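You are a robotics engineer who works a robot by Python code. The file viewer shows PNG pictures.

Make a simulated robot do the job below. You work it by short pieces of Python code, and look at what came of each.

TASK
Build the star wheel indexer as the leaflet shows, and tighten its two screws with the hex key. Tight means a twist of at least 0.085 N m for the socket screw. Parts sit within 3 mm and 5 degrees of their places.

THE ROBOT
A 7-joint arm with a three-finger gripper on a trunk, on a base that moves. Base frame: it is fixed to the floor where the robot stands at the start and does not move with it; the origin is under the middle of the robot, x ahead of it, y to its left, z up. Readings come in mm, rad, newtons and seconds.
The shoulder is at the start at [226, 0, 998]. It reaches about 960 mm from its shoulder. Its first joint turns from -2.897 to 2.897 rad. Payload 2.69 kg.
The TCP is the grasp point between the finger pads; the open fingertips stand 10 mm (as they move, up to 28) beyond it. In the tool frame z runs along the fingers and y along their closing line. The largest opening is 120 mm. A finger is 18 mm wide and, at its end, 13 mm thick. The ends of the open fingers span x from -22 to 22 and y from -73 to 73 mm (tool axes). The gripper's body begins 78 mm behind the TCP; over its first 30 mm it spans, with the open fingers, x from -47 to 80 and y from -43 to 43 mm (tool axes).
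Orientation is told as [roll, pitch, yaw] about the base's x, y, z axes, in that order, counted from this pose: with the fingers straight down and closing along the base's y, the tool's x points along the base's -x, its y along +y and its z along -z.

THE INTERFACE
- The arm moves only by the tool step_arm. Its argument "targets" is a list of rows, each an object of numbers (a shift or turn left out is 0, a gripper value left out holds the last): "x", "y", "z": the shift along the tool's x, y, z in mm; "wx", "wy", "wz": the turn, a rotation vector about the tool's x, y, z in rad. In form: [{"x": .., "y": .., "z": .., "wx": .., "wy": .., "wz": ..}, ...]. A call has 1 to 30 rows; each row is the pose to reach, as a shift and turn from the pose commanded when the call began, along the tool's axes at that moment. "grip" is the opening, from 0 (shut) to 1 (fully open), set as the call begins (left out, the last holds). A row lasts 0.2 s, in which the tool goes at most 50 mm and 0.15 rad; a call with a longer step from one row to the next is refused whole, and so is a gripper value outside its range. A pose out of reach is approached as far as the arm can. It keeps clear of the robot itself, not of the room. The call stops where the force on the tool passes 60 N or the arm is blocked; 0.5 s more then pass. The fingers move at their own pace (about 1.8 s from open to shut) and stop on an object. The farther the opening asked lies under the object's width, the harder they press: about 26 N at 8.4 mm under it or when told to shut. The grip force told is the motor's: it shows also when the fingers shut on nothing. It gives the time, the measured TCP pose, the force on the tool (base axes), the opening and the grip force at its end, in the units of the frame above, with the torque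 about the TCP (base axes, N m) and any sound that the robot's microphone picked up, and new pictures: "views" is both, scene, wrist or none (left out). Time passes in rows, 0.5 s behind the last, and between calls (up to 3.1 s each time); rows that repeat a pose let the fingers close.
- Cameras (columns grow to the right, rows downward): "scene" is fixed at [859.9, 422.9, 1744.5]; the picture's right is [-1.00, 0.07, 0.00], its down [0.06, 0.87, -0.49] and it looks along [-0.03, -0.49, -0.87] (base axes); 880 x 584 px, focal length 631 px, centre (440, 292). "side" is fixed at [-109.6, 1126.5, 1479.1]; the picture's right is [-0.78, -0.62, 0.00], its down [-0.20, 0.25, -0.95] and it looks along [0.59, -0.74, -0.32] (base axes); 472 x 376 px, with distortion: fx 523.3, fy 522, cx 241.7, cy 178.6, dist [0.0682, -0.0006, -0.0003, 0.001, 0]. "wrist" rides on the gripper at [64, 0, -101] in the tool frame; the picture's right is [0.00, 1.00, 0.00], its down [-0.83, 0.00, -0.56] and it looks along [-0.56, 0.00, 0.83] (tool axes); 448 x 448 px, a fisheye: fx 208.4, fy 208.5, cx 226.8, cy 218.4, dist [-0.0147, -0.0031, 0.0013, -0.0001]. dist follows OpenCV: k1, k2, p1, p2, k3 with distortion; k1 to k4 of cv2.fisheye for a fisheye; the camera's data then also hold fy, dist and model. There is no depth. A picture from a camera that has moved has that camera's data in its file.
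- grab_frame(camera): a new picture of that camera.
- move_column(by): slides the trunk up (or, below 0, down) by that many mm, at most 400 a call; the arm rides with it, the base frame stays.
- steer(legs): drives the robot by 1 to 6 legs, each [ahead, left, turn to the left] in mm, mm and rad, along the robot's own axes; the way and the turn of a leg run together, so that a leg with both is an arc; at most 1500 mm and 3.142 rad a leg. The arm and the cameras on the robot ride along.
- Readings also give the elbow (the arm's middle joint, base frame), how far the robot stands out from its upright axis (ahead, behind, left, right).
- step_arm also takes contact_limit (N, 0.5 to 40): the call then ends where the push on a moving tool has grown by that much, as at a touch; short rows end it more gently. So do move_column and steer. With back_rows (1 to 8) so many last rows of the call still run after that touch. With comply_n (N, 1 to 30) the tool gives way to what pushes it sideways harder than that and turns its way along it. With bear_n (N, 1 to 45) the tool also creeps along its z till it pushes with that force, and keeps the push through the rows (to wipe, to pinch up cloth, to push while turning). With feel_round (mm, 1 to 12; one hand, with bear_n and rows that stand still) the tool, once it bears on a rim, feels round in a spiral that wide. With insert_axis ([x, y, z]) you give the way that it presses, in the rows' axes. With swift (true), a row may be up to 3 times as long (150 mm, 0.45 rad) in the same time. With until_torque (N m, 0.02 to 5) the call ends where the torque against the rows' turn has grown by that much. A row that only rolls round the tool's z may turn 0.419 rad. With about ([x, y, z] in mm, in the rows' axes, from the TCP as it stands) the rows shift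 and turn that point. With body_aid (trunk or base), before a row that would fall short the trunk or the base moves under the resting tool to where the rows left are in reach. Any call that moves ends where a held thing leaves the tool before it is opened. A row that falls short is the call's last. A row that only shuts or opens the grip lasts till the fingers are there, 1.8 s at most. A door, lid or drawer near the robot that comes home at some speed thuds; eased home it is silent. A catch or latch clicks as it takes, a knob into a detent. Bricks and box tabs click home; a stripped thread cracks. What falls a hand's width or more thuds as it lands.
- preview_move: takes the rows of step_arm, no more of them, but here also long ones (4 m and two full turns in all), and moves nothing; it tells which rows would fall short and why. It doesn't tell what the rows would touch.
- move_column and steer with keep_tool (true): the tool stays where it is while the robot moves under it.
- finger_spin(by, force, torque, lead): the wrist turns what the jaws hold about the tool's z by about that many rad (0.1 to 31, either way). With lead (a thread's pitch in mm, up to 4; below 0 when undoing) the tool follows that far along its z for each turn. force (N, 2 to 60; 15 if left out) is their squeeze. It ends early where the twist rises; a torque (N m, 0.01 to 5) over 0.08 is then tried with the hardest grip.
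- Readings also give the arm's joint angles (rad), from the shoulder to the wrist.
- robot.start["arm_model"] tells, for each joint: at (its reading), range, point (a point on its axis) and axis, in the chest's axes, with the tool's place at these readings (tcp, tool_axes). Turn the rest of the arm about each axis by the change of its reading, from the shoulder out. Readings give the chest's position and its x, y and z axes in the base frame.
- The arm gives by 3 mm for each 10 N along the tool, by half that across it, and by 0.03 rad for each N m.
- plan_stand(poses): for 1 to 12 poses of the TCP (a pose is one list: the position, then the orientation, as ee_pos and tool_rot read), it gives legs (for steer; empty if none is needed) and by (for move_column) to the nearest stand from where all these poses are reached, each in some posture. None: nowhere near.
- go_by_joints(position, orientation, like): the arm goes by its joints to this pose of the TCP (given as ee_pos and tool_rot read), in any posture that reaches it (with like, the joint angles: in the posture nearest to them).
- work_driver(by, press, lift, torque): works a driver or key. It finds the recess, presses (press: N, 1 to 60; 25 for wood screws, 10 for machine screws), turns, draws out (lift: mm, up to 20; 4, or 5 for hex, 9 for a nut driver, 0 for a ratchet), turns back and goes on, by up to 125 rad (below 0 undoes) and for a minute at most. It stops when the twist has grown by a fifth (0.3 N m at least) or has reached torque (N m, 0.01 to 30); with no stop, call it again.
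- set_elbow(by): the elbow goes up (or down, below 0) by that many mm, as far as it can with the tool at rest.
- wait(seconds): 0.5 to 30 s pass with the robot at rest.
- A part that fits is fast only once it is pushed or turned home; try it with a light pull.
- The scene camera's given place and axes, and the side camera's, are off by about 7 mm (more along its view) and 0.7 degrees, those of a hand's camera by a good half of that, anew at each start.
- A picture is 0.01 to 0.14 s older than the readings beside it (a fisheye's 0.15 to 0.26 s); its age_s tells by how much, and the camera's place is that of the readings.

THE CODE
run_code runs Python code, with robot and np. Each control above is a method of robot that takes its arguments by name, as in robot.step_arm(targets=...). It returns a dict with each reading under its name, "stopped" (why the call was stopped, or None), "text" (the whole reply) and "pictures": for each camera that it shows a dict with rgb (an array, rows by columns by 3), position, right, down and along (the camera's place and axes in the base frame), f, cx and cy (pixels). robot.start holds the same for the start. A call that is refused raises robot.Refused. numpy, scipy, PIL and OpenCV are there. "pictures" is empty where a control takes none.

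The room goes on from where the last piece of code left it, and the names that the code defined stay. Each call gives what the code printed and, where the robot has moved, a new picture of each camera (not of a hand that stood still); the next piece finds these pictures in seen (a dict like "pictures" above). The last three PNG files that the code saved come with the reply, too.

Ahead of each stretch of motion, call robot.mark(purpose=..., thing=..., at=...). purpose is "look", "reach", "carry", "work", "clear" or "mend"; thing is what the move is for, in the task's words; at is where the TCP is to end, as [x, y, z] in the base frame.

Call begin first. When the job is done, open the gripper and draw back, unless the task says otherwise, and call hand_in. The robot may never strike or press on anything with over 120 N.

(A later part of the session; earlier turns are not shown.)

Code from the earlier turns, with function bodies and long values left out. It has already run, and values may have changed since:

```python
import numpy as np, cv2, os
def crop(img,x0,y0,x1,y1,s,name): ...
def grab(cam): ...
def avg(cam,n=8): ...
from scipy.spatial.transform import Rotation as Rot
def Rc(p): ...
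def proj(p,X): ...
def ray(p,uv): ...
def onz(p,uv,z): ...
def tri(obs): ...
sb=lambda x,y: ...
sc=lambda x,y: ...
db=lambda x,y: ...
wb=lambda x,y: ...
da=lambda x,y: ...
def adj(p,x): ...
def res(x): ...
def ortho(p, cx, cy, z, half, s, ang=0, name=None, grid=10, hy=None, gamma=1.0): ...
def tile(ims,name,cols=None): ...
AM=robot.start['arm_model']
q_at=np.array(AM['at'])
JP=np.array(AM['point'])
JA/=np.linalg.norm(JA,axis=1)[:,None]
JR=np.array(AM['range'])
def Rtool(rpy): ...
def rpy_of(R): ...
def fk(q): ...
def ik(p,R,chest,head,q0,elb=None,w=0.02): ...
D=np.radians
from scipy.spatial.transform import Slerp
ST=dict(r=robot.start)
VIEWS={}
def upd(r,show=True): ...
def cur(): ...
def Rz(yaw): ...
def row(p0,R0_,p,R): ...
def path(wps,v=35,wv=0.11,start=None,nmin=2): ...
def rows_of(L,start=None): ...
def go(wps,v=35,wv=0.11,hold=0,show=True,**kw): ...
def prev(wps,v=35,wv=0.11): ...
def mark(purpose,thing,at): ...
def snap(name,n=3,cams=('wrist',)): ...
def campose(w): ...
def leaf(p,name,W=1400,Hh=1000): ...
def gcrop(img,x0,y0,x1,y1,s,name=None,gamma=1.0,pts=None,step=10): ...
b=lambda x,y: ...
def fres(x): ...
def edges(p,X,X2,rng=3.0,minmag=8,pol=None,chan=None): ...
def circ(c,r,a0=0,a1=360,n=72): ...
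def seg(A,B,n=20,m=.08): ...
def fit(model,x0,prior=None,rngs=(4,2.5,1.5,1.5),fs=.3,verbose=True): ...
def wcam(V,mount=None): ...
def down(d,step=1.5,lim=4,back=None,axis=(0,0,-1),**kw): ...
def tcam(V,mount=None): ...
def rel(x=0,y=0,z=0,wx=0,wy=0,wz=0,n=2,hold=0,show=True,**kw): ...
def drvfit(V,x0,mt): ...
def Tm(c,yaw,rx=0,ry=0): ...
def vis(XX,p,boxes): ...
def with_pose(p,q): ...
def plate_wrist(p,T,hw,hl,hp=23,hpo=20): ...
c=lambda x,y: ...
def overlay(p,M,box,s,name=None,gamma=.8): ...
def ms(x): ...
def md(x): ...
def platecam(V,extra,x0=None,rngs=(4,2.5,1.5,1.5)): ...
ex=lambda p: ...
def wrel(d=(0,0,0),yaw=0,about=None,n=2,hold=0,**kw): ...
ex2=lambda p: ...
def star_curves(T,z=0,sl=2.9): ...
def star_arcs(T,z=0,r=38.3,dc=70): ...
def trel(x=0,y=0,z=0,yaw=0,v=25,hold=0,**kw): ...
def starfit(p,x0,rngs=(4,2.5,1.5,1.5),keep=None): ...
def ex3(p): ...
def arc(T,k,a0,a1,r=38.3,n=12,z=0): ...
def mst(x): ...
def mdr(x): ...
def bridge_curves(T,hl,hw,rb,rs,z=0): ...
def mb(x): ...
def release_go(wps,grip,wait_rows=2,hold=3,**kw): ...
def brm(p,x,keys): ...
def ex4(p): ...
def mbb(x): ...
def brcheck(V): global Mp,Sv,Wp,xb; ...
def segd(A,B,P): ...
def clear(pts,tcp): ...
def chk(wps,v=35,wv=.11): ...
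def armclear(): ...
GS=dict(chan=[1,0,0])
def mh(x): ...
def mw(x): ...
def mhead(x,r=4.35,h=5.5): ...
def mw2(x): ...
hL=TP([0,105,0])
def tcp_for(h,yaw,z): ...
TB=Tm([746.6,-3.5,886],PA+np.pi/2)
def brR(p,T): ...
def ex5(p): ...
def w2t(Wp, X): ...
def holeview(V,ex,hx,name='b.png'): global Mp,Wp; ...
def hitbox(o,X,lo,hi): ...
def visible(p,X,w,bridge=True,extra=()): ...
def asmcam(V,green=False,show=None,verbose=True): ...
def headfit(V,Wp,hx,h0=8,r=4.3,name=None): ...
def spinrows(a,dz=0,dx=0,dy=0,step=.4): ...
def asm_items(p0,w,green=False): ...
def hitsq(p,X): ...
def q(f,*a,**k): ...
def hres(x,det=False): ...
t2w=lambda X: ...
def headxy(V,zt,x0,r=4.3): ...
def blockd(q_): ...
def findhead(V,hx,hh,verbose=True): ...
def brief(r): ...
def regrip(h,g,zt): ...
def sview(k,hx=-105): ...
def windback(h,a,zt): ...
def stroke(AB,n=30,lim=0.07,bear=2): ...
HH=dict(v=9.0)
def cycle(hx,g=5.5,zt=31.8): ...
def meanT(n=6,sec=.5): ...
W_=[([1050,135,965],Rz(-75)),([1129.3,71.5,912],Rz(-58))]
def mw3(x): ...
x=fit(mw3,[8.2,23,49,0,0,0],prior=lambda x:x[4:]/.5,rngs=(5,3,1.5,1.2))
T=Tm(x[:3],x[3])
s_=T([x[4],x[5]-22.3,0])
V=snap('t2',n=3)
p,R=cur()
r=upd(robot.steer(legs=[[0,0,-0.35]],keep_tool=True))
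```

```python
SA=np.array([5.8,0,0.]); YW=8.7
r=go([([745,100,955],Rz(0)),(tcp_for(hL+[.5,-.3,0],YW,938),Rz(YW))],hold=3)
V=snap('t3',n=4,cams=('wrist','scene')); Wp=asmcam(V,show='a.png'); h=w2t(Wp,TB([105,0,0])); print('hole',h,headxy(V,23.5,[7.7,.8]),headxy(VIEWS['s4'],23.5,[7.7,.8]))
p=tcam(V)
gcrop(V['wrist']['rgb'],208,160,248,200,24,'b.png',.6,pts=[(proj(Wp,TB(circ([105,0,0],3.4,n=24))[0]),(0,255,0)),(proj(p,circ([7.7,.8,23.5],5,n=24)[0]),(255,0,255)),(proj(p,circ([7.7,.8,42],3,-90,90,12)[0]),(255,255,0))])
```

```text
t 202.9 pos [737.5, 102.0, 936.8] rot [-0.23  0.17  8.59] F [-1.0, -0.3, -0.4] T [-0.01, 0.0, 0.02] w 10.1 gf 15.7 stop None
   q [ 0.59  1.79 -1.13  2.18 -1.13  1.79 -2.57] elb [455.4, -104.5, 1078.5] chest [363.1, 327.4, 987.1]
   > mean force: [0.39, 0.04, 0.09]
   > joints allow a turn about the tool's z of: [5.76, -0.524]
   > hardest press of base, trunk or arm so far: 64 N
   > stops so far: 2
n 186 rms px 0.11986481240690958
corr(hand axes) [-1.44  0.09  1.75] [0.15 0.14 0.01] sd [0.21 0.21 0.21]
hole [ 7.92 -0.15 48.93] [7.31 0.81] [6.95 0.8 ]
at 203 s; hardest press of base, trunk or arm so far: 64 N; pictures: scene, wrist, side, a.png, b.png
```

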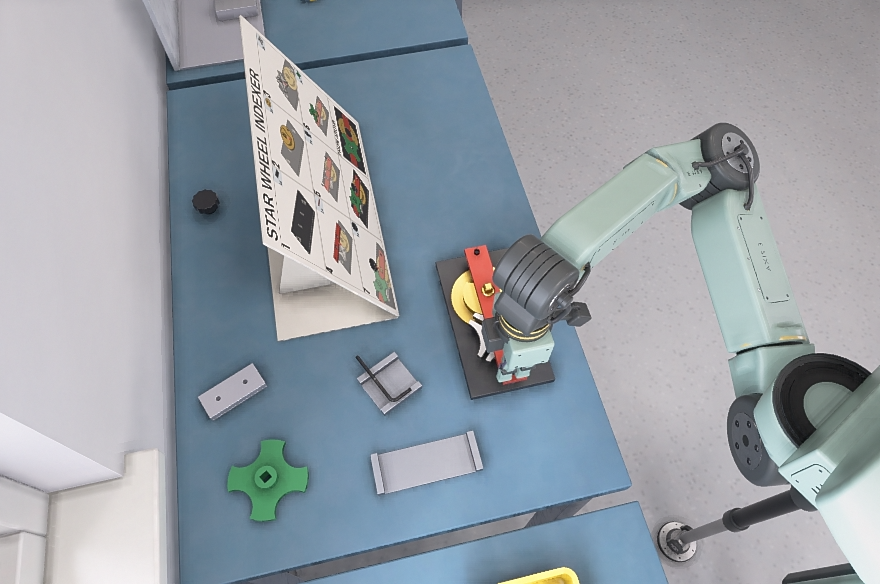

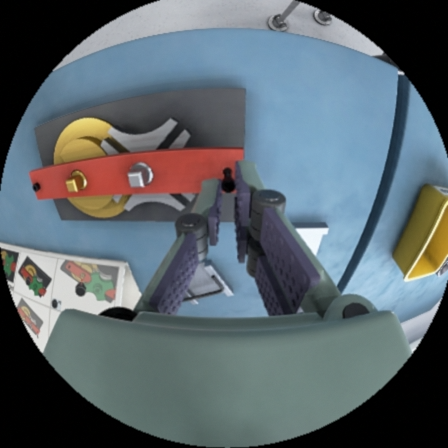

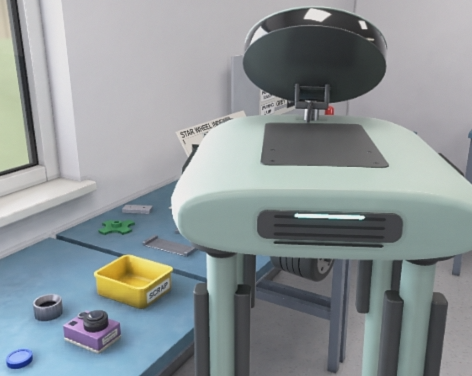

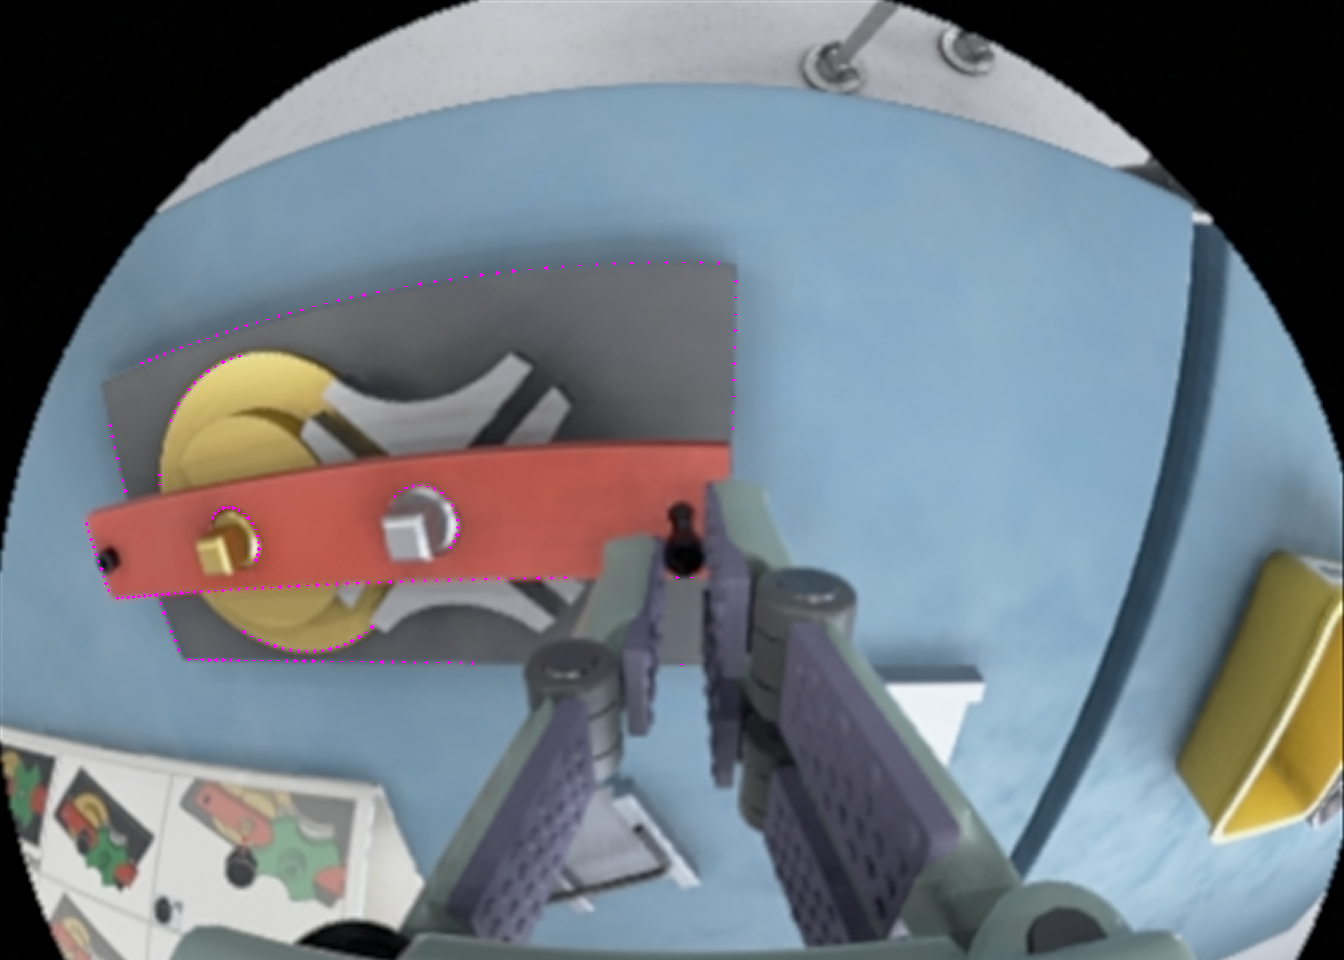

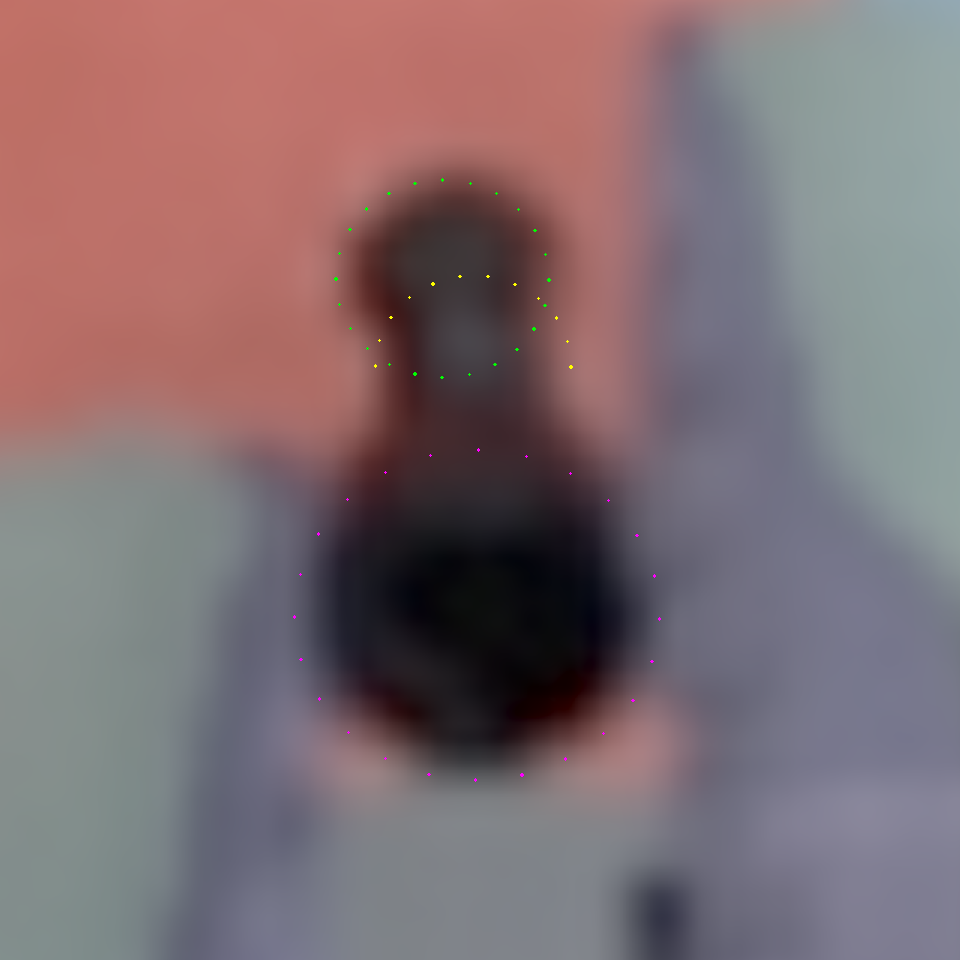

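```python
p,R=cur(); n=19
T=[dict(x=-.2*min(1,(i+1)/2),y=-.65*min(1,(i+1)/2),z=19.0*(i+1)/n) for i in range(n)]
r=brief(robot.step_arm(targets=T,contact_limit=2.5))
r=upd(robot.wait(seconds=.5),False)
V=snap('t4',n=3); h=findhead(V,105,9.5)
```

```text
t 206.8 pos [736.7, 100.3, 922.3] yaw 8.5 F [-1.8, -0.1, 0.8] T [0.0, -0.02, 0.02] w 8.9 gf 15.9 q7 -2.569 blk 107.3 | ["joints allow a turn about the tool's z of: [5.76, -0.524]", "stopped in row 17: the force on the tool changed by as much as was asked; the commanded pose now lies on the row's line, as far along as the tool got"]
   hole [ 8.05  1.13 33.27] head xy [7.04 0.81] head height 11.79
at 207 s; hardest press of base, trunk or arm so far: 64 N; pictures: scene, wrist, side, b.png
```

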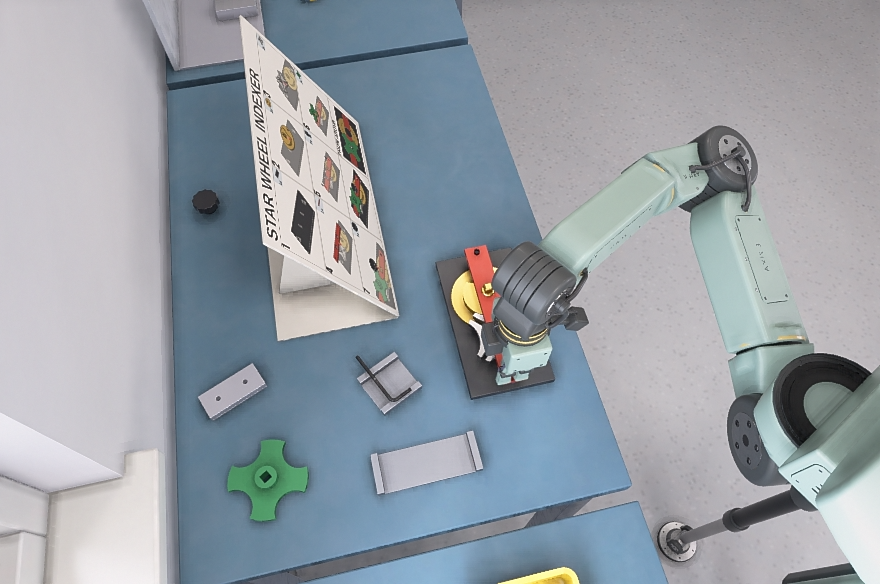

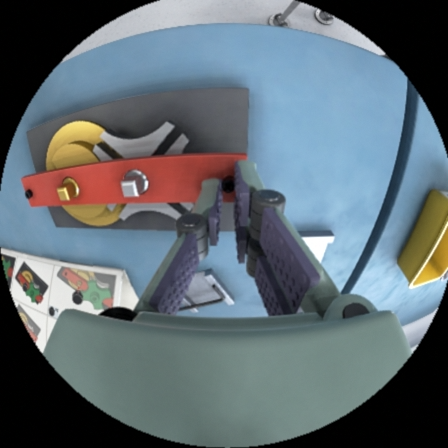

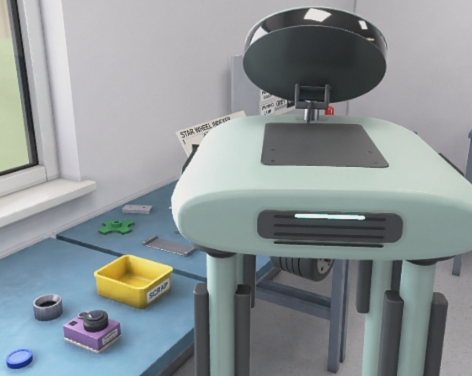

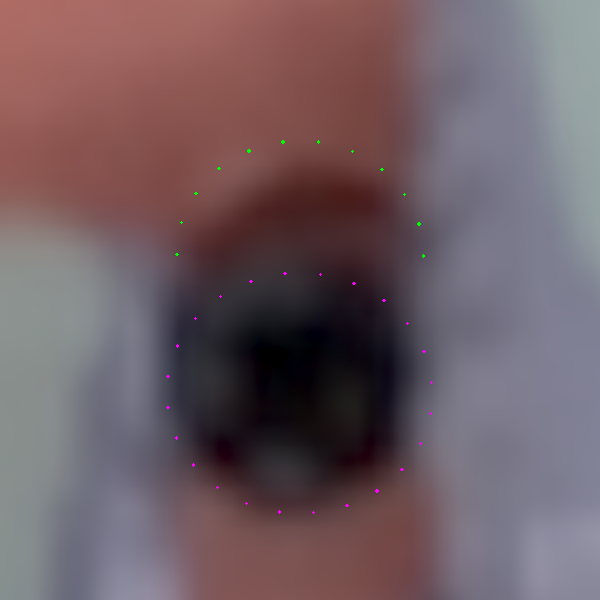

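```python
mark('work','second screw',cur()[0])
r=stroke([5.7,0,30.],lim=.09,bear=3); HH['v']=9.0
for k in range(2):
    if r['stopped']: break
    AB=cycle(105,g=5.0,zt=32.0); r=stroke(AB,lim=.08,bear=2.5); HH['v']-=.7
```

```text
t 213.8 pos [730.0, 104.8, 922.6] yaw 110.7 F [0.1, -0.8, 0.9] T [0.02, 0.01, -0.01] w 8.9 gf 15.9 q7 1.73 blk 70.0 | ["joints allow a turn about the tool's z of: [1.222, -4.887]"]
t 214.3 pos [730.1, 105.2, 922.3] yaw 110.8 F [0.6, -0.4, -0.1] T [-0.02, 0.0, 0.06] w 17.1 gf 0.1 q7 1.737 blk 71.3 | ['mean force: [0.13, -0.25, 0.53]', "joints allow a turn about the tool's z of: [1.222, -4.887]"]
   hole [ 7.73  1.19 33.06] head xy [6.98 1.06] head height 8.91
t 218.0 pos [737.0, 100.6, 919.1] yaw 8.8 F [-0.2, 0.3, -0.2] T [-0.01, 0.03, 0.03] w 17.1 gf 0.1 q7 -2.59 blk 104.0 | ['mean force: [0.39, 0.16, 0.07]', "joints allow a turn about the tool's z of: [5.76, -0.524]"]
   hole [ 7.79  0.64 31.47] head xy [ 7.92 -0.02] head height 10.46
t 219.2 pos [737.1, 100.3, 919.1] yaw 8.8 F [-2.7, -0.1, 0.5] T [-0.03, 0.06, 0.01] w 9.8 gf 12.8 q7 -2.59 blk 104.0 | ['mean force: [-2.57, -0.79, -0.13]', "joints allow a turn about the tool's z of: [5.76, -0.524]"]
t 225.6 pos [728.6, 105.2, 919.0] yaw 110.9 F [-2.7, -0.5, 2.0] T [0.02, 0.07, -0.02] w 9.8 gf 12.7 q7 1.726 blk 69.7 | ["joints allow a turn about the tool's z of: [1.222, -4.887]"]
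t 226.2 pos [728.8, 105.3, 919.1] yaw 110.8 F [0.0, -0.5, 0.3] T [0.03, 0.03, 0.01] w 17.5 gf 0.0 q7 1.74 blk 71.4 | ['mean force: [-1.21, 0.07, 1.11]', "joints allow a turn about the tool's z of: [1.222, -4.887]"]
   hole [ 7.26  1.23 30.02] head xy [6.74 1.2 ] head height 7.76
t 229.9 pos [737.6, 100.7, 920.6] yaw 8.8 F [0.4, 0.1, 0.2] T [0.01, -0.02, -0.01] w 17.5 gf 0.0 q7 -2.592 blk 103.7 | ['mean force: [-0.21, -0.02, 0.21]', "joints allow a turn about the tool's z of: [5.76, -0.524]"]
   hole [ 8.33  0.05 32.76] head xy [ 8.36 -0.62] head height 9.91
t 230.6 pos [736.7, 101.0, 922.1] yaw 8.8 F [0.1, 1.1, 1.9] T [0.02, 0.0, -0.04] w 9.9 gf 13.4 q7 -2.595 blk 103.8 | ['mean force: [-0.03, 0.54, 1.83]', "joints allow a turn about the tool's z of: [5.76, -0.524]"]
t 237.0 pos [730.1, 105.5, 921.8] yaw 110.9 F [1.8, 0.2, 3.4] T [0.0, -0.06, 0.02] w 9.9 gf 12.7 q7 1.721 blk 69.6 | ["joints allow a turn about the tool's z of: [1.222, -5.061]"]
at 237 s; hardest press of base, trunk or arm so far: 64 N; pictures: scene, wrist, side, b.png
```

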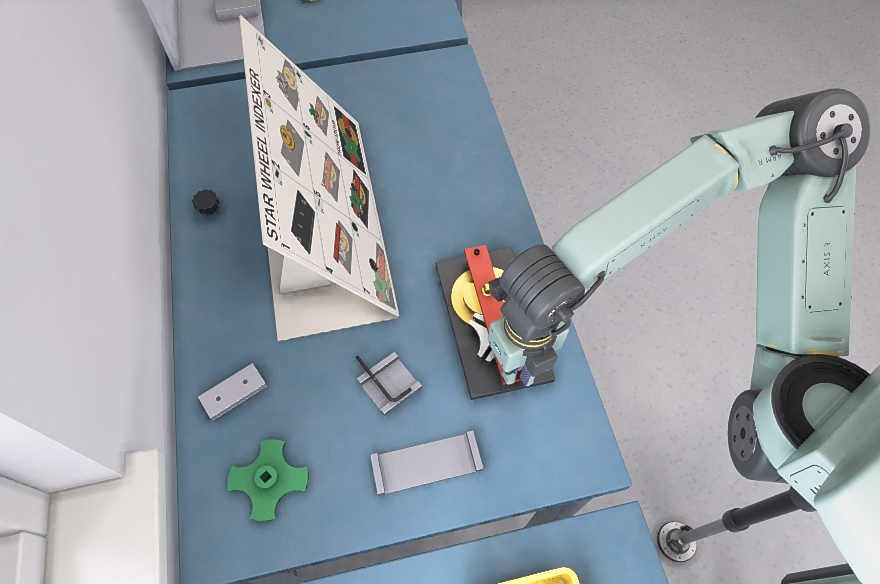

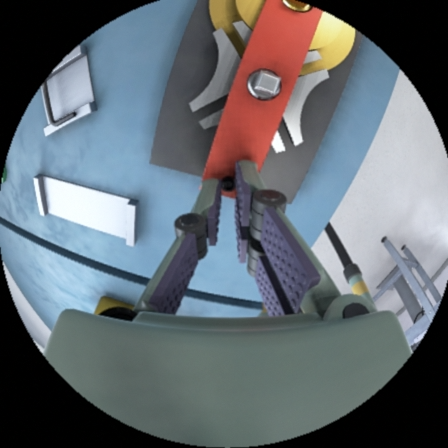

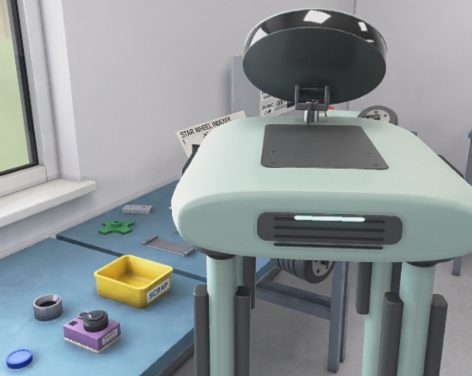

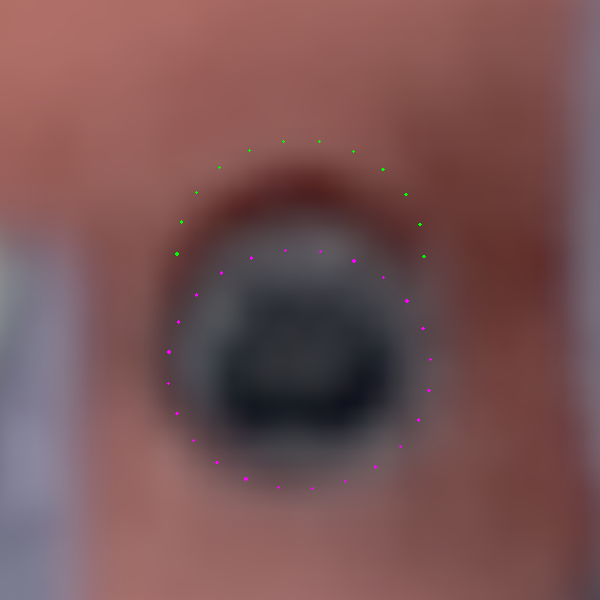

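```python
for k in range(4):
    AB=cycle(105,g=6.3,zt=31.5); r=stroke(AB,lim=.06,bear=1.5); HH['v']=max(6,HH['v']-.6)
    if r['stopped']: break
V=snap('tL_end',n=4,cams=('wrist','scene')); h=findhead(V,105,6)
```

```text
t 237.8 pos [729.9, 105.4, 921.3] yaw 110.9 F [-0.4, 0.5, -0.9] T [0.03, 0.02, 0.02] w 17.4 gf 0.1 q7 1.737 blk 71.5 | ['mean force: [0.37, 0.12, 1.46]', "joints allow a turn about the tool's z of: [1.222, -5.061]"]
   hole [ 7.57  0.63 30.13] head xy [6.79 0.42] head height 7.62
t 241.5 pos [737.5, 101.6, 922.9] yaw 8.7 F [-0.4, 0.2, 0.1] T [0.02, 0.02, -0.02] w 17.4 gf 0.1 q7 -2.587 blk 104.2 | ['mean force: [0.0, 0.0, 0.19]', "joints allow a turn about the tool's z of: [5.76, -0.524]"]
   hole [ 8.05 -0.   33.95] head xy [ 8.17 -0.54] head height 8.16
t 242.3 pos [737.0, 100.9, 920.6] yaw 8.7 F [-0.3, -0.2, 3.3] T [0.01, 0.01, 0.02] w 9.1 gf 13.8 q7 -2.588 blk 104.4 | ['mean force: [0.12, 0.14, 2.12]', "joints allow a turn about the tool's z of: [5.76, -0.524]"]
t 248.7 pos [729.6, 104.5, 920.1] yaw 110.8 F [2.3, -1.4, 3.5] T [-0.06, -0.06, 0.04] w 8.9 gf 14.0 q7 1.726 blk 69.6 | ["joints allow a turn about the tool's z of: [1.222, -5.061]"]
t 249.7 pos [729.6, 104.5, 920.1] yaw 110.6 F [0.0, -0.5, 0.2] T [0.0, -0.01, 0.0] w 17.1 gf 0.0 q7 1.731 blk 69.7 | ['mean force: [0.52, -0.1, 0.33]', "joints allow a turn about the tool's z of: [1.222, -4.887]"]
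   hole [ 7.01  0.79 31.48] head xy [6.57 0.55] head height 6.34
t 253.4 pos [737.2, 102.6, 919.9] yaw 8.8 F [-0.8, 0.6, -0.1] T [-0.03, -0.01, 0.0] w 17.1 gf 0.0 q7 -2.592 blk 103.6 | ['mean force: [-0.02, 0.09, -0.11]', "joints allow a turn about the tool's z of: [5.76, -0.524]"]
   hole [ 8.18 -0.32 31.44] head xy [ 8.22 -0.86] head height 8.43
t 254.5 pos [736.5, 100.0, 920.0] yaw 8.7 F [-0.2, -0.4, -0.3] T [-0.02, -0.01, 0.01] w 9.6 gf 16.4 q7 -2.595 blk 103.6 | ['mean force: [0.21, 0.08, 0.02]', "joints allow a turn about the tool's z of: [5.76, -0.524]"]
t 261.3 pos [730.1, 104.0, 920.9] yaw 111.0 F [1.2, 0.6, 2.5] T [0.0, -0.05, 0.03] w 8.9 gf 14.3 q7 1.719 blk 69.5 | ["joints allow a turn about the tool's z of: [1.222, -4.887]"]
t 262.1 pos [730.3, 105.6, 918.8] yaw 110.9 F [0.2, -0.6, 0.7] T [-0.02, -0.01, -0.01] w 17.6 gf 0.0 q7 1.731 blk 71.4 | ['mean force: [0.08, 0.31, 0.89]', "joints allow a turn about the tool's z of: [1.222, -4.887]"]
   hole [ 7.3   0.54 29.83] head xy [6.82 0.38] head height 5.84
t 265.8 pos [737.6, 101.8, 921.1] yaw 8.8 F [0.2, 0.6, -0.1] T [-0.02, 0.01, 0.0] w 17.6 gf 0.0 q7 -2.581 blk 105.1 | ['mean force: [-0.15, -0.28, -0.31]', "joints allow a turn about the tool's z of: [5.76, -0.524]"]
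   hole [ 8.42 -0.08 32.55] head xy [ 8.56 -0.49] head height 7.34
t 266.6 pos [736.7, 100.4, 920.5] yaw 8.5 F [0.5, 3.2, 0.0] T [0.04, 0.0, -0.03] w 9.7 gf 13.8 q7 -2.587 blk 105.4 | ['mean force: [-0.03, 3.1, -0.09]', "joints allow a turn about the tool's z of: [5.76, -0.524]"]
t 271.5 pos [726.0, 98.1, 920.3] yaw -166.7 F [-0.6, 0.6, 0.5] T [0.01, 0.0, 0.0] w 8.9 gf 14.9 q7 0.276 blk 70.6 | ["joints allow a turn about the tool's z of: [2.618, -3.491]", 'stopped in row 22: the torque grew by the amount asked; the commanded pose is now the measured one']
   hole [ 7.46  0.66 30.78] head xy [6.93 0.91] head height 7.24
at 271 s; hardest press of base, trunk or arm so far: 64 N; pictures: scene, wrist, side, b.png
```

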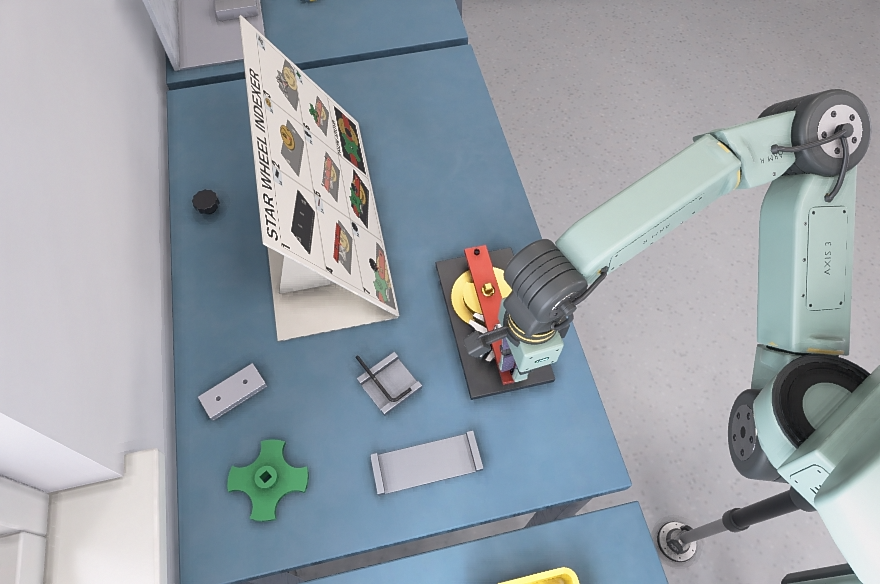

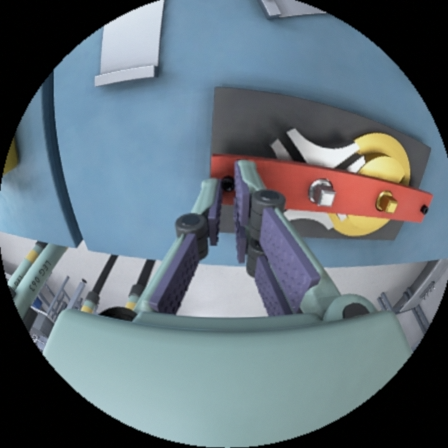

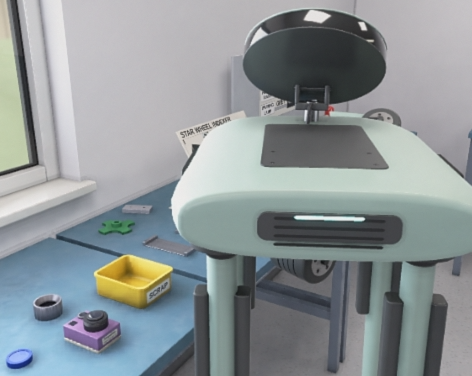

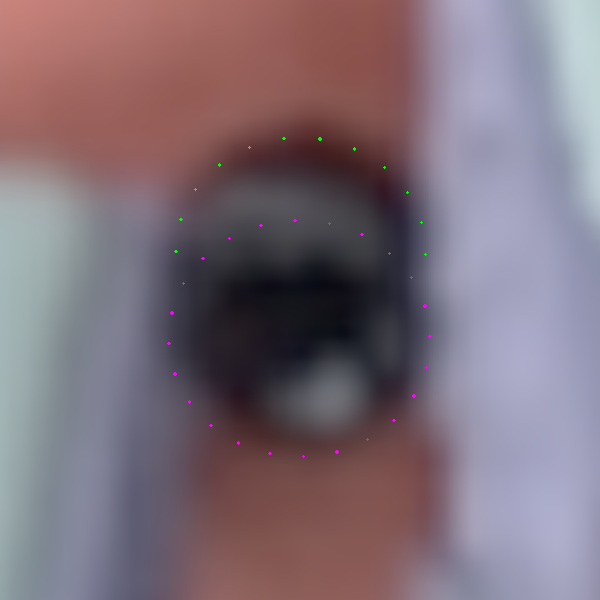

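```python
import inspect
mark('work','left screw',[726,98,920])
r=brief(robot.step_arm(targets=[dict(wz=0.025*(i+1)) for i in range(20)],about=[6,0,30],until_torque=0.05))
print(r['stopped'])
```

```text
t 272.3 pos [726.0, 98.1, 920.3] yaw -167.5 F [-0.2, 0.1, 0.7] T [0.03, 0.04, 0.03] w 8.9 gf 14.1 q7 0.288 blk 70.2 | ["joints allow a turn about the tool's z of: [2.618, -3.491]", 'stopped in row 3: the torque grew by the amount asked; the commanded pose is now the measured one']
stopped in row 3: the torque grew by the amount asked; the commanded pose is now the measured one
at 272 s; hardest press of base, trunk or arm so far: 64 N; pictures: scene, wrist, side
```

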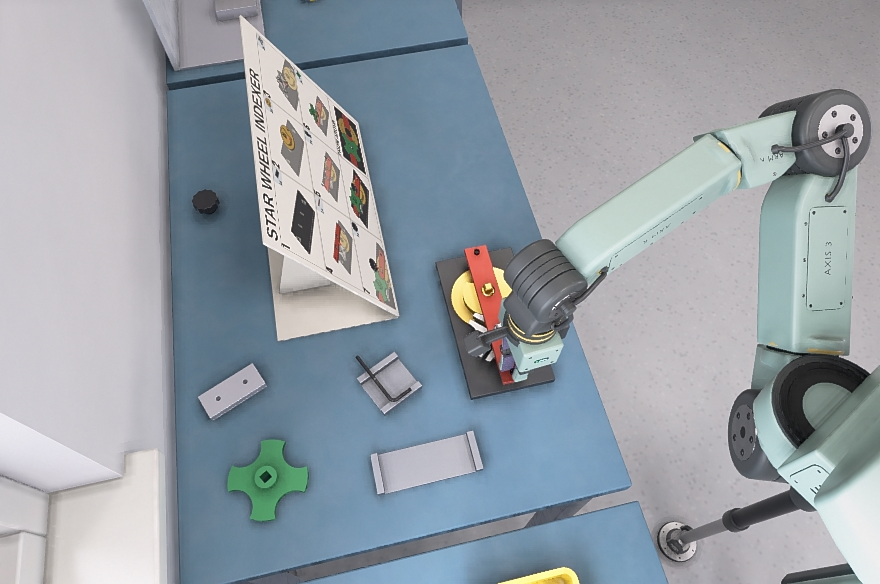

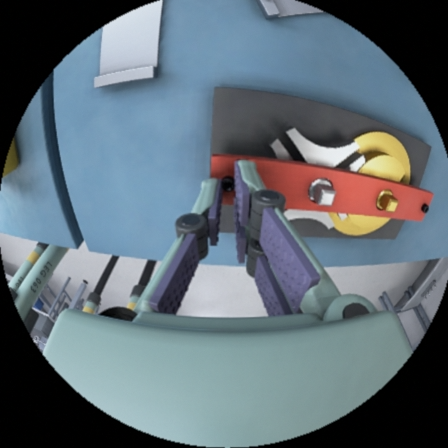

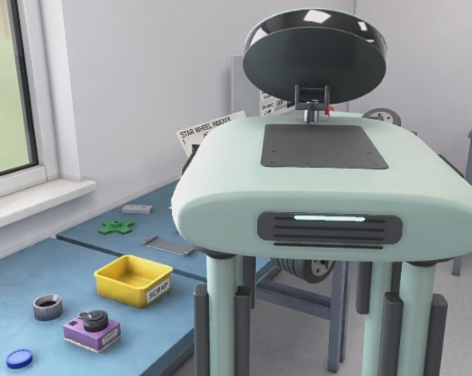

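```python
mark('work','left screw',[726,98,920])
r=brief(robot.step_arm(targets=[dict(wz=-0.07*(i+1)) for i in range(5)],about=[6,0,30]))
yawL=np.degrees(r['tool_rot'][2]); print('yawL',yawL)
mark('clear','left screw',[726,98,945])
r=brief(robot.step_arm(targets=[dict(),dict(),dict(z=-4),dict(z=-12),dict(z=-20),dict(z=-25),dict(z=-25),dict(z=-25),dict(z=-25)],grip=22/120))
V=snap('sockL',8)
Wp=asmcam(V,show='a.png')
c=TB([105,0,6]); print(c)
ortho(Wp,c[0],c[1],c[2],10,30,name='b.png',grid=0,gamma=.5)
print(JP.round(0),JA.round(2),JR,AM['tcp'],q_at)
```

```text
t 273.6 pos [726.8, 96.8, 920.3] yaw -147.4 F [1.0, 0.1, 0.0] T [0.01, -0.08, -0.03] w 8.9 gf 14.7 q7 0.061 blk 90.4 | ["joints allow a turn about the tool's z of: [2.967, -3.142]"]
yawL -147.36474490764775
t 275.7 pos [726.5, 96.6, 943.1] yaw -147.4 F [-0.3, 0.3, 0.4] T [0.01, 0.01, -0.03] w 22.1 gf 0.1 q7 0.045 blk 88.5 | ['mean force: [-0.19, -0.18, -0.17]', "joints allow a turn about the tool's z of: [2.967, -3.142]"]
n 137 rms px 0.11754419395661053
corr(hand axes) [-3.05  1.72  2.33] [0.78 0.01 0.32] sd [0.37 0.36 0.23]
[730.68 100.29 892.  ]
[[ 100.    0.  100.]
 [ 100.    0.    0.]
 [ 134.  -94.   42.]
 [ 233. -294.  164.]
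 [ 292. -217.  236.]
 [ 377.  -13.  340.]
 [ 377.  -13.  270.]] [[ 0.    0.   -1.  ]
 [-0.94 -0.34  0.  ]
 [ 0.31 -0.87  0.39]
 [-0.78  0.    0.63]
 [ 0.35  0.83  0.43]
 [-0.92  0.39 -0.  ]
 [ 0.    0.   -1.  ]] [[-2.86  2.86]
 [-1.15  2.16]
 [-2.57  2.57]
 [ 0.03  2.57]
 [-2.86  2.86]
 [-2.01  2.01]
 [-3.    3.  ]] [377.2, -12.8, 104.6] [ 1.22  1.97 -0.76  2.03 -0.77  2.01 -1.97]
at 276 s; hardest press of base, trunk or arm so far: 64 N; pictures: scene, wrist, side, a.png, b.png
```

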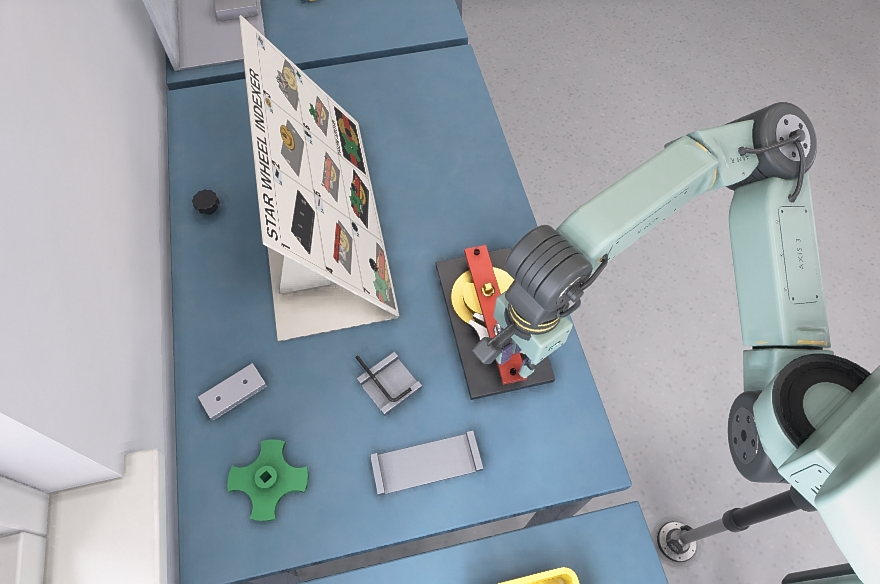

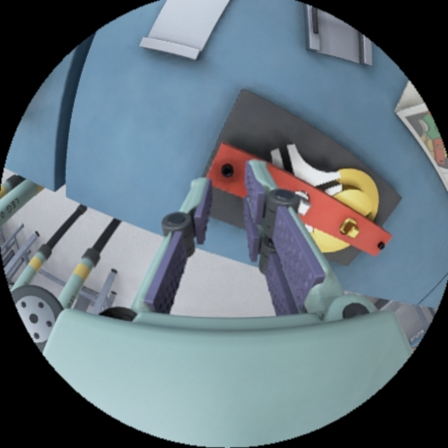

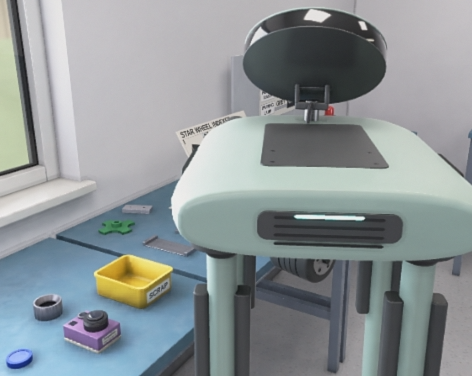

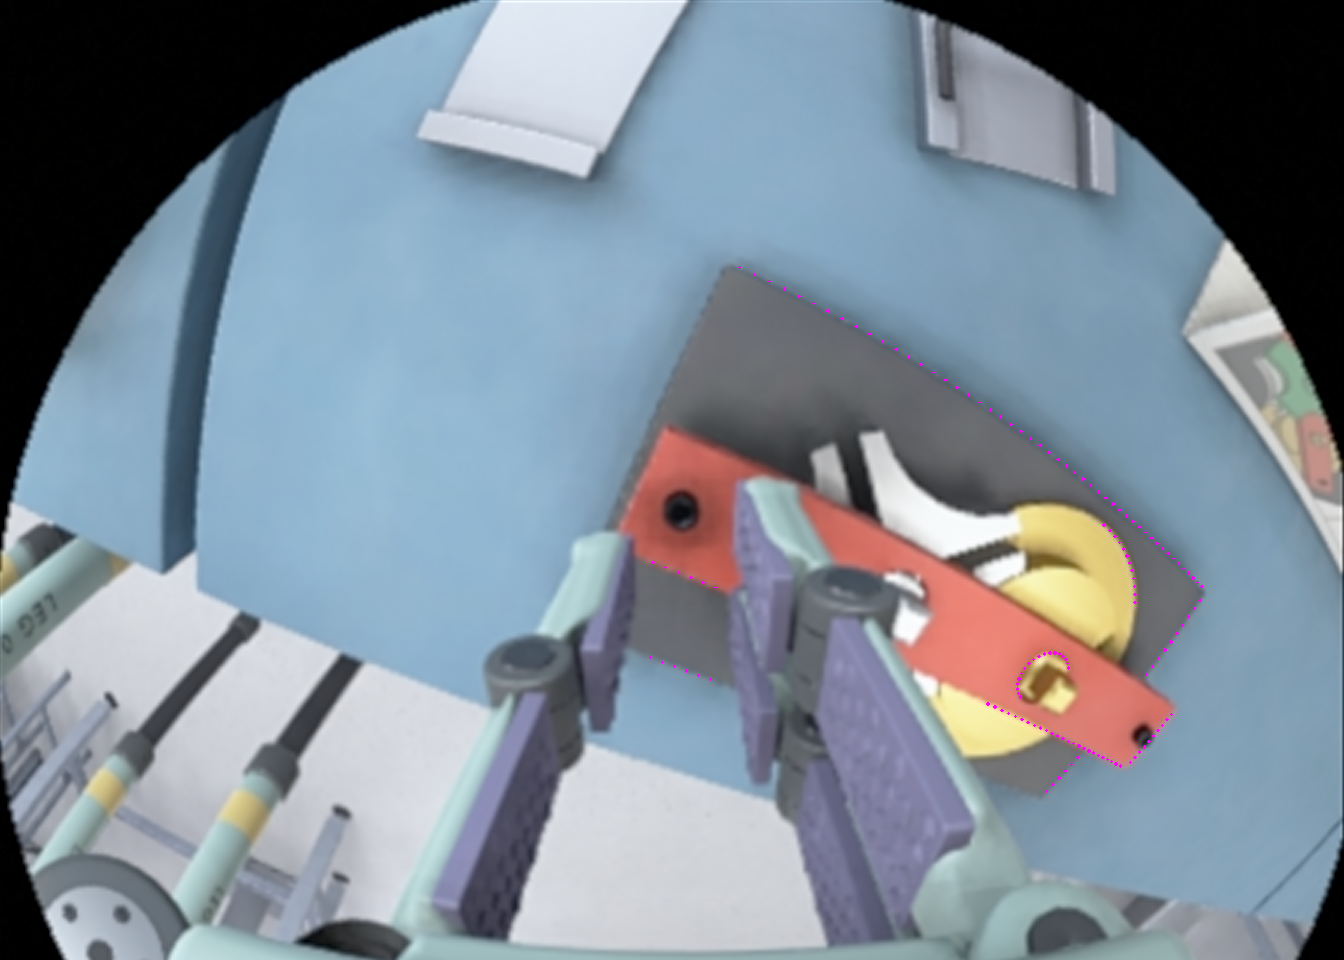

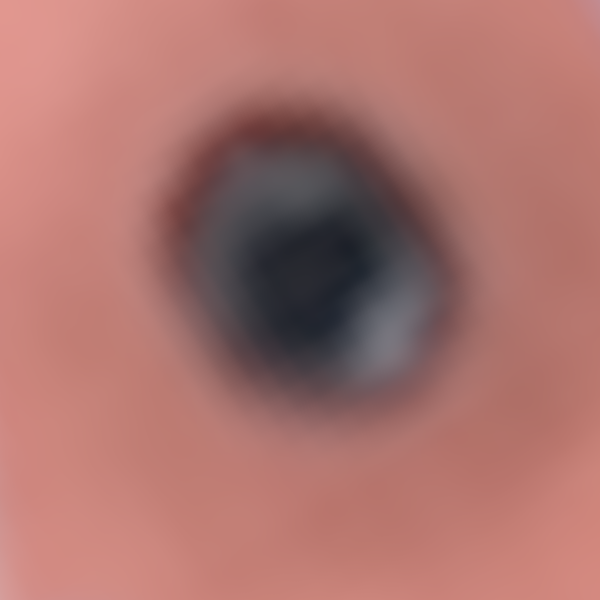

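```python
def Rh(d,pitch=0):
    d=D(d); z=np.array([np.cos(d),np.sin(d),0]); x=np.array([0,0,1.]); R=np.c_[x,np.cross(z,x),z]
    return R@Rot.from_euler('y',D(pitch)).as_matrix()
hRr=TB([-105,0,6]); hLl=TB([105,0,6]); print(hRr,hLl)
def keypose(h,d,dz=0): R=Rh(d); return np.array([h[0],h[1],953+dz])-20*R[:,2],R
r=ST['r']; q0=np.array(r['joint angles']); ch=np.array(r['chest position']); hd=np.arctan2(r['chest axes'][0][1],r['chest axes'][0][0]); print(ch,hd)
def seq(ch,hd,q,poses,verbose=True):
    worst=9; p0,R0_=poses[0]; out=[]
    for p,R in poses:
        for t in np.linspace(0,1,7)[1:]:
            Rr=Slerp([0,1],Rot.from_matrix([R0_,R]))(t).as_matrix(); q,e,pts=ik(p0+(p-p0)*t,Rr,ch,hd,q,w=.1)
        p0,R0_=p,R; m=np.minimum(q-JR[:,0],JR[:,1]-q); out.append((e,m,q))
        if verbose: print(np.round(p),'e',round(e,1),q.round(2),'elb',pts[3].round(),'wr',pts[5].round(),'blk',blockd(q))
    return out
pk=(np.array([923,100,883.]),Rz(-55.7))
P1=[cur(),pk,(pk[0]+[0,0,80],pk[1]),keypose(hLl,62.6,30),keypose(hLl,62.6),keypose(hLl,40),keypose(hLl,20),keypose(hLl,0),keypose(hRr,51.3,30),keypose(hRr,51.3),keypose(hRr,30),keypose(hRr,10)]
o=seq(ch,hd,q0,P1)
```

```text
[ 762.52 -107.29  892.  ] [730.68 100.29 892.  ]
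[362.8 328.  985.8] -0.9692866535611662
[726.  97. 943.] e 0.0 [ 0.71  1.96 -1.17  2.2  -1.03  1.64  0.05] elb [ 415.  -84. 1135.] wr [ 725.   98. 1178.] blk 88.6
[923. 100. 883.] e 0.0 [ 0.15  1.75 -1.4   1.65 -1.38  1.73 -1.61] elb [ 604.  -58. 1056.] wr [ 923.  100. 1118.] blk 118.9
[923. 100. 963.] e 0.0 [ 0.12  1.85 -1.31  1.54 -1.28  1.83 -1.65] elb [ 607.  -43. 1096.] wr [ 923.  100. 1198.] blk 111.7
[721.  83. 983.] e 0.0 [ 1.06  0.99 -1.2   2.1  -0.56  1.3  -0.98] elb [312. -46. 800.] wr [ 613. -126.  983.] blk 147.8
[721.  83. 953.] e 0.0 [ 1.1   0.94 -1.26  2.1  -0.61  1.33 -1.02] elb [308. -33. 783.] wr [ 613. -126.  953.] blk 150.5
[715.  87. 953.] e 0.0 [ 1.4   0.88 -1.38  2.38 -0.84  1.02 -0.85] elb [241.  24. 762.] wr [535. -64. 953.] blk 151.1
[712.  93. 953.] e 21.0 [ 1.62  1.07 -1.57  2.57 -0.95  0.62 -0.81] elb [170.  49. 813.] wr [499. -12. 949.] blk 136.5
[711. 100. 953.] e 90.0 [ 1.61  1.34 -1.73  2.57 -0.58  0.2  -1.23] elb [142.  30. 899.] wr [500.  -8. 929.] blk 113.6
[ 750. -123.  983.] e 0.0 [ 0.99  1.37 -1.35  1.47 -0.25  1.44 -1.38] elb [316. -95. 922.] wr [ 603. -307.  983.] blk 122.3
[ 750. -123.  953.] e 0.0 [ 1.    1.33 -1.38  1.46 -0.28  1.44 -1.42] elb [315. -92. 907.] wr [ 603. -307.  953.] blk 125.1
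[ 745. -117.  953.] e 0.0 [ 1.26  1.29 -1.44  1.82 -0.37  0.98 -1.34] elb [236. -52. 892.] wr [ 541. -235.  953.] blk 121.7
[ 743. -111.  953.] e 0.0 [ 1.45  1.34 -1.53  2.14 -0.48  0.5  -1.24] elb [181. -13. 903.] wr [ 511. -152.  953.] blk 115.1
at 276 s; hardest press of base, trunk or arm so far: 64 N; pictures: none, as the robot has not moved
```

```python
tg=np.array([923,100,935.])
chk([((790,98,965),Rz(-115)),((900,100,960),Rz(-62)),(tg,Rz(-55.7))])
mark('reach','hex key',[923,100,883])
r=go([((790,98,965),Rz(-115)),((900,100,960),Rz(-62)),(tg,Rz(-55.7))],hold=3,grip=22/120)
V=snap('key1',10); Wk=wcam(V)
gcrop(V['wrist']['rgb'],120,60,340,280,5,'a.png',.7)
ortho(Wk,920,95,862,60,8,name='b.png',gamma=.7)
```

```text
[740.  97. 950.] 0.0 [ 0.67  1.95 -1.17  2.15 -1.04  1.67 -0.07] [ 431.  -85. 1132.] [522. 318. 217.]
[763.  97. 960.] 0.0 [ 0.58  1.93 -1.18  2.07 -1.06  1.71 -0.27] [ 458.  -86. 1126.] [505. 303. 203.]
[787.  98. 965.] 0.0 [ 0.5   1.91 -1.19  1.99 -1.1   1.75 -0.48] [ 485.  -84. 1119.] [486. 285. 188.]
[810.  98. 965.] 0.0 [ 0.43  1.89 -1.21  1.93 -1.14  1.78 -0.69] [ 509.  -82. 1111.] [465. 266. 173.]
[832.  99. 964.] 0.0 [ 0.36  1.87 -1.22  1.86 -1.18  1.81 -0.9 ] [ 532.  -78. 1103.] [443. 248. 159.]
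[855. 100. 963.] 0.0 [ 0.3   1.85 -1.23  1.79 -1.22  1.83 -1.12] [ 554.  -72. 1096.] [420. 230. 145.]
[882. 100. 961.] 0.0 [ 0.22  1.83 -1.25  1.7  -1.26  1.84 -1.36] [ 578.  -63. 1090.] [396. 207. 131.]
[914. 100. 947.] 0.0 [ 0.15  1.81 -1.29  1.6  -1.32  1.84 -1.58] [ 602.  -52. 1079.] [368. 178. 118.]
t 279.8 pos [923.9, 99.5, 937.5] rot [  0.17   0.29 -55.81] F [0.0, -0.2, -1.1] T [0.0, 0.0, -0.01] w 22.1 gf 0.1 stop None
   q [ 0.14  1.82 -1.33  1.58 -1.31  1.8  -1.63] elb [604.3, -48.2, 1079.3] chest [362.3, 327.7, 984.0]
   > mean force: [0.26, -0.18, -0.15]
   > joints allow a turn about the tool's z of: [4.712, -1.396]
   > hardest press of base, trunk or arm so far: 64 N
   > stops so far: 2
at 280 s; hardest press of base, trunk or arm so far: 64 N; pictures: scene, wrist, side, a.png, b.png
```

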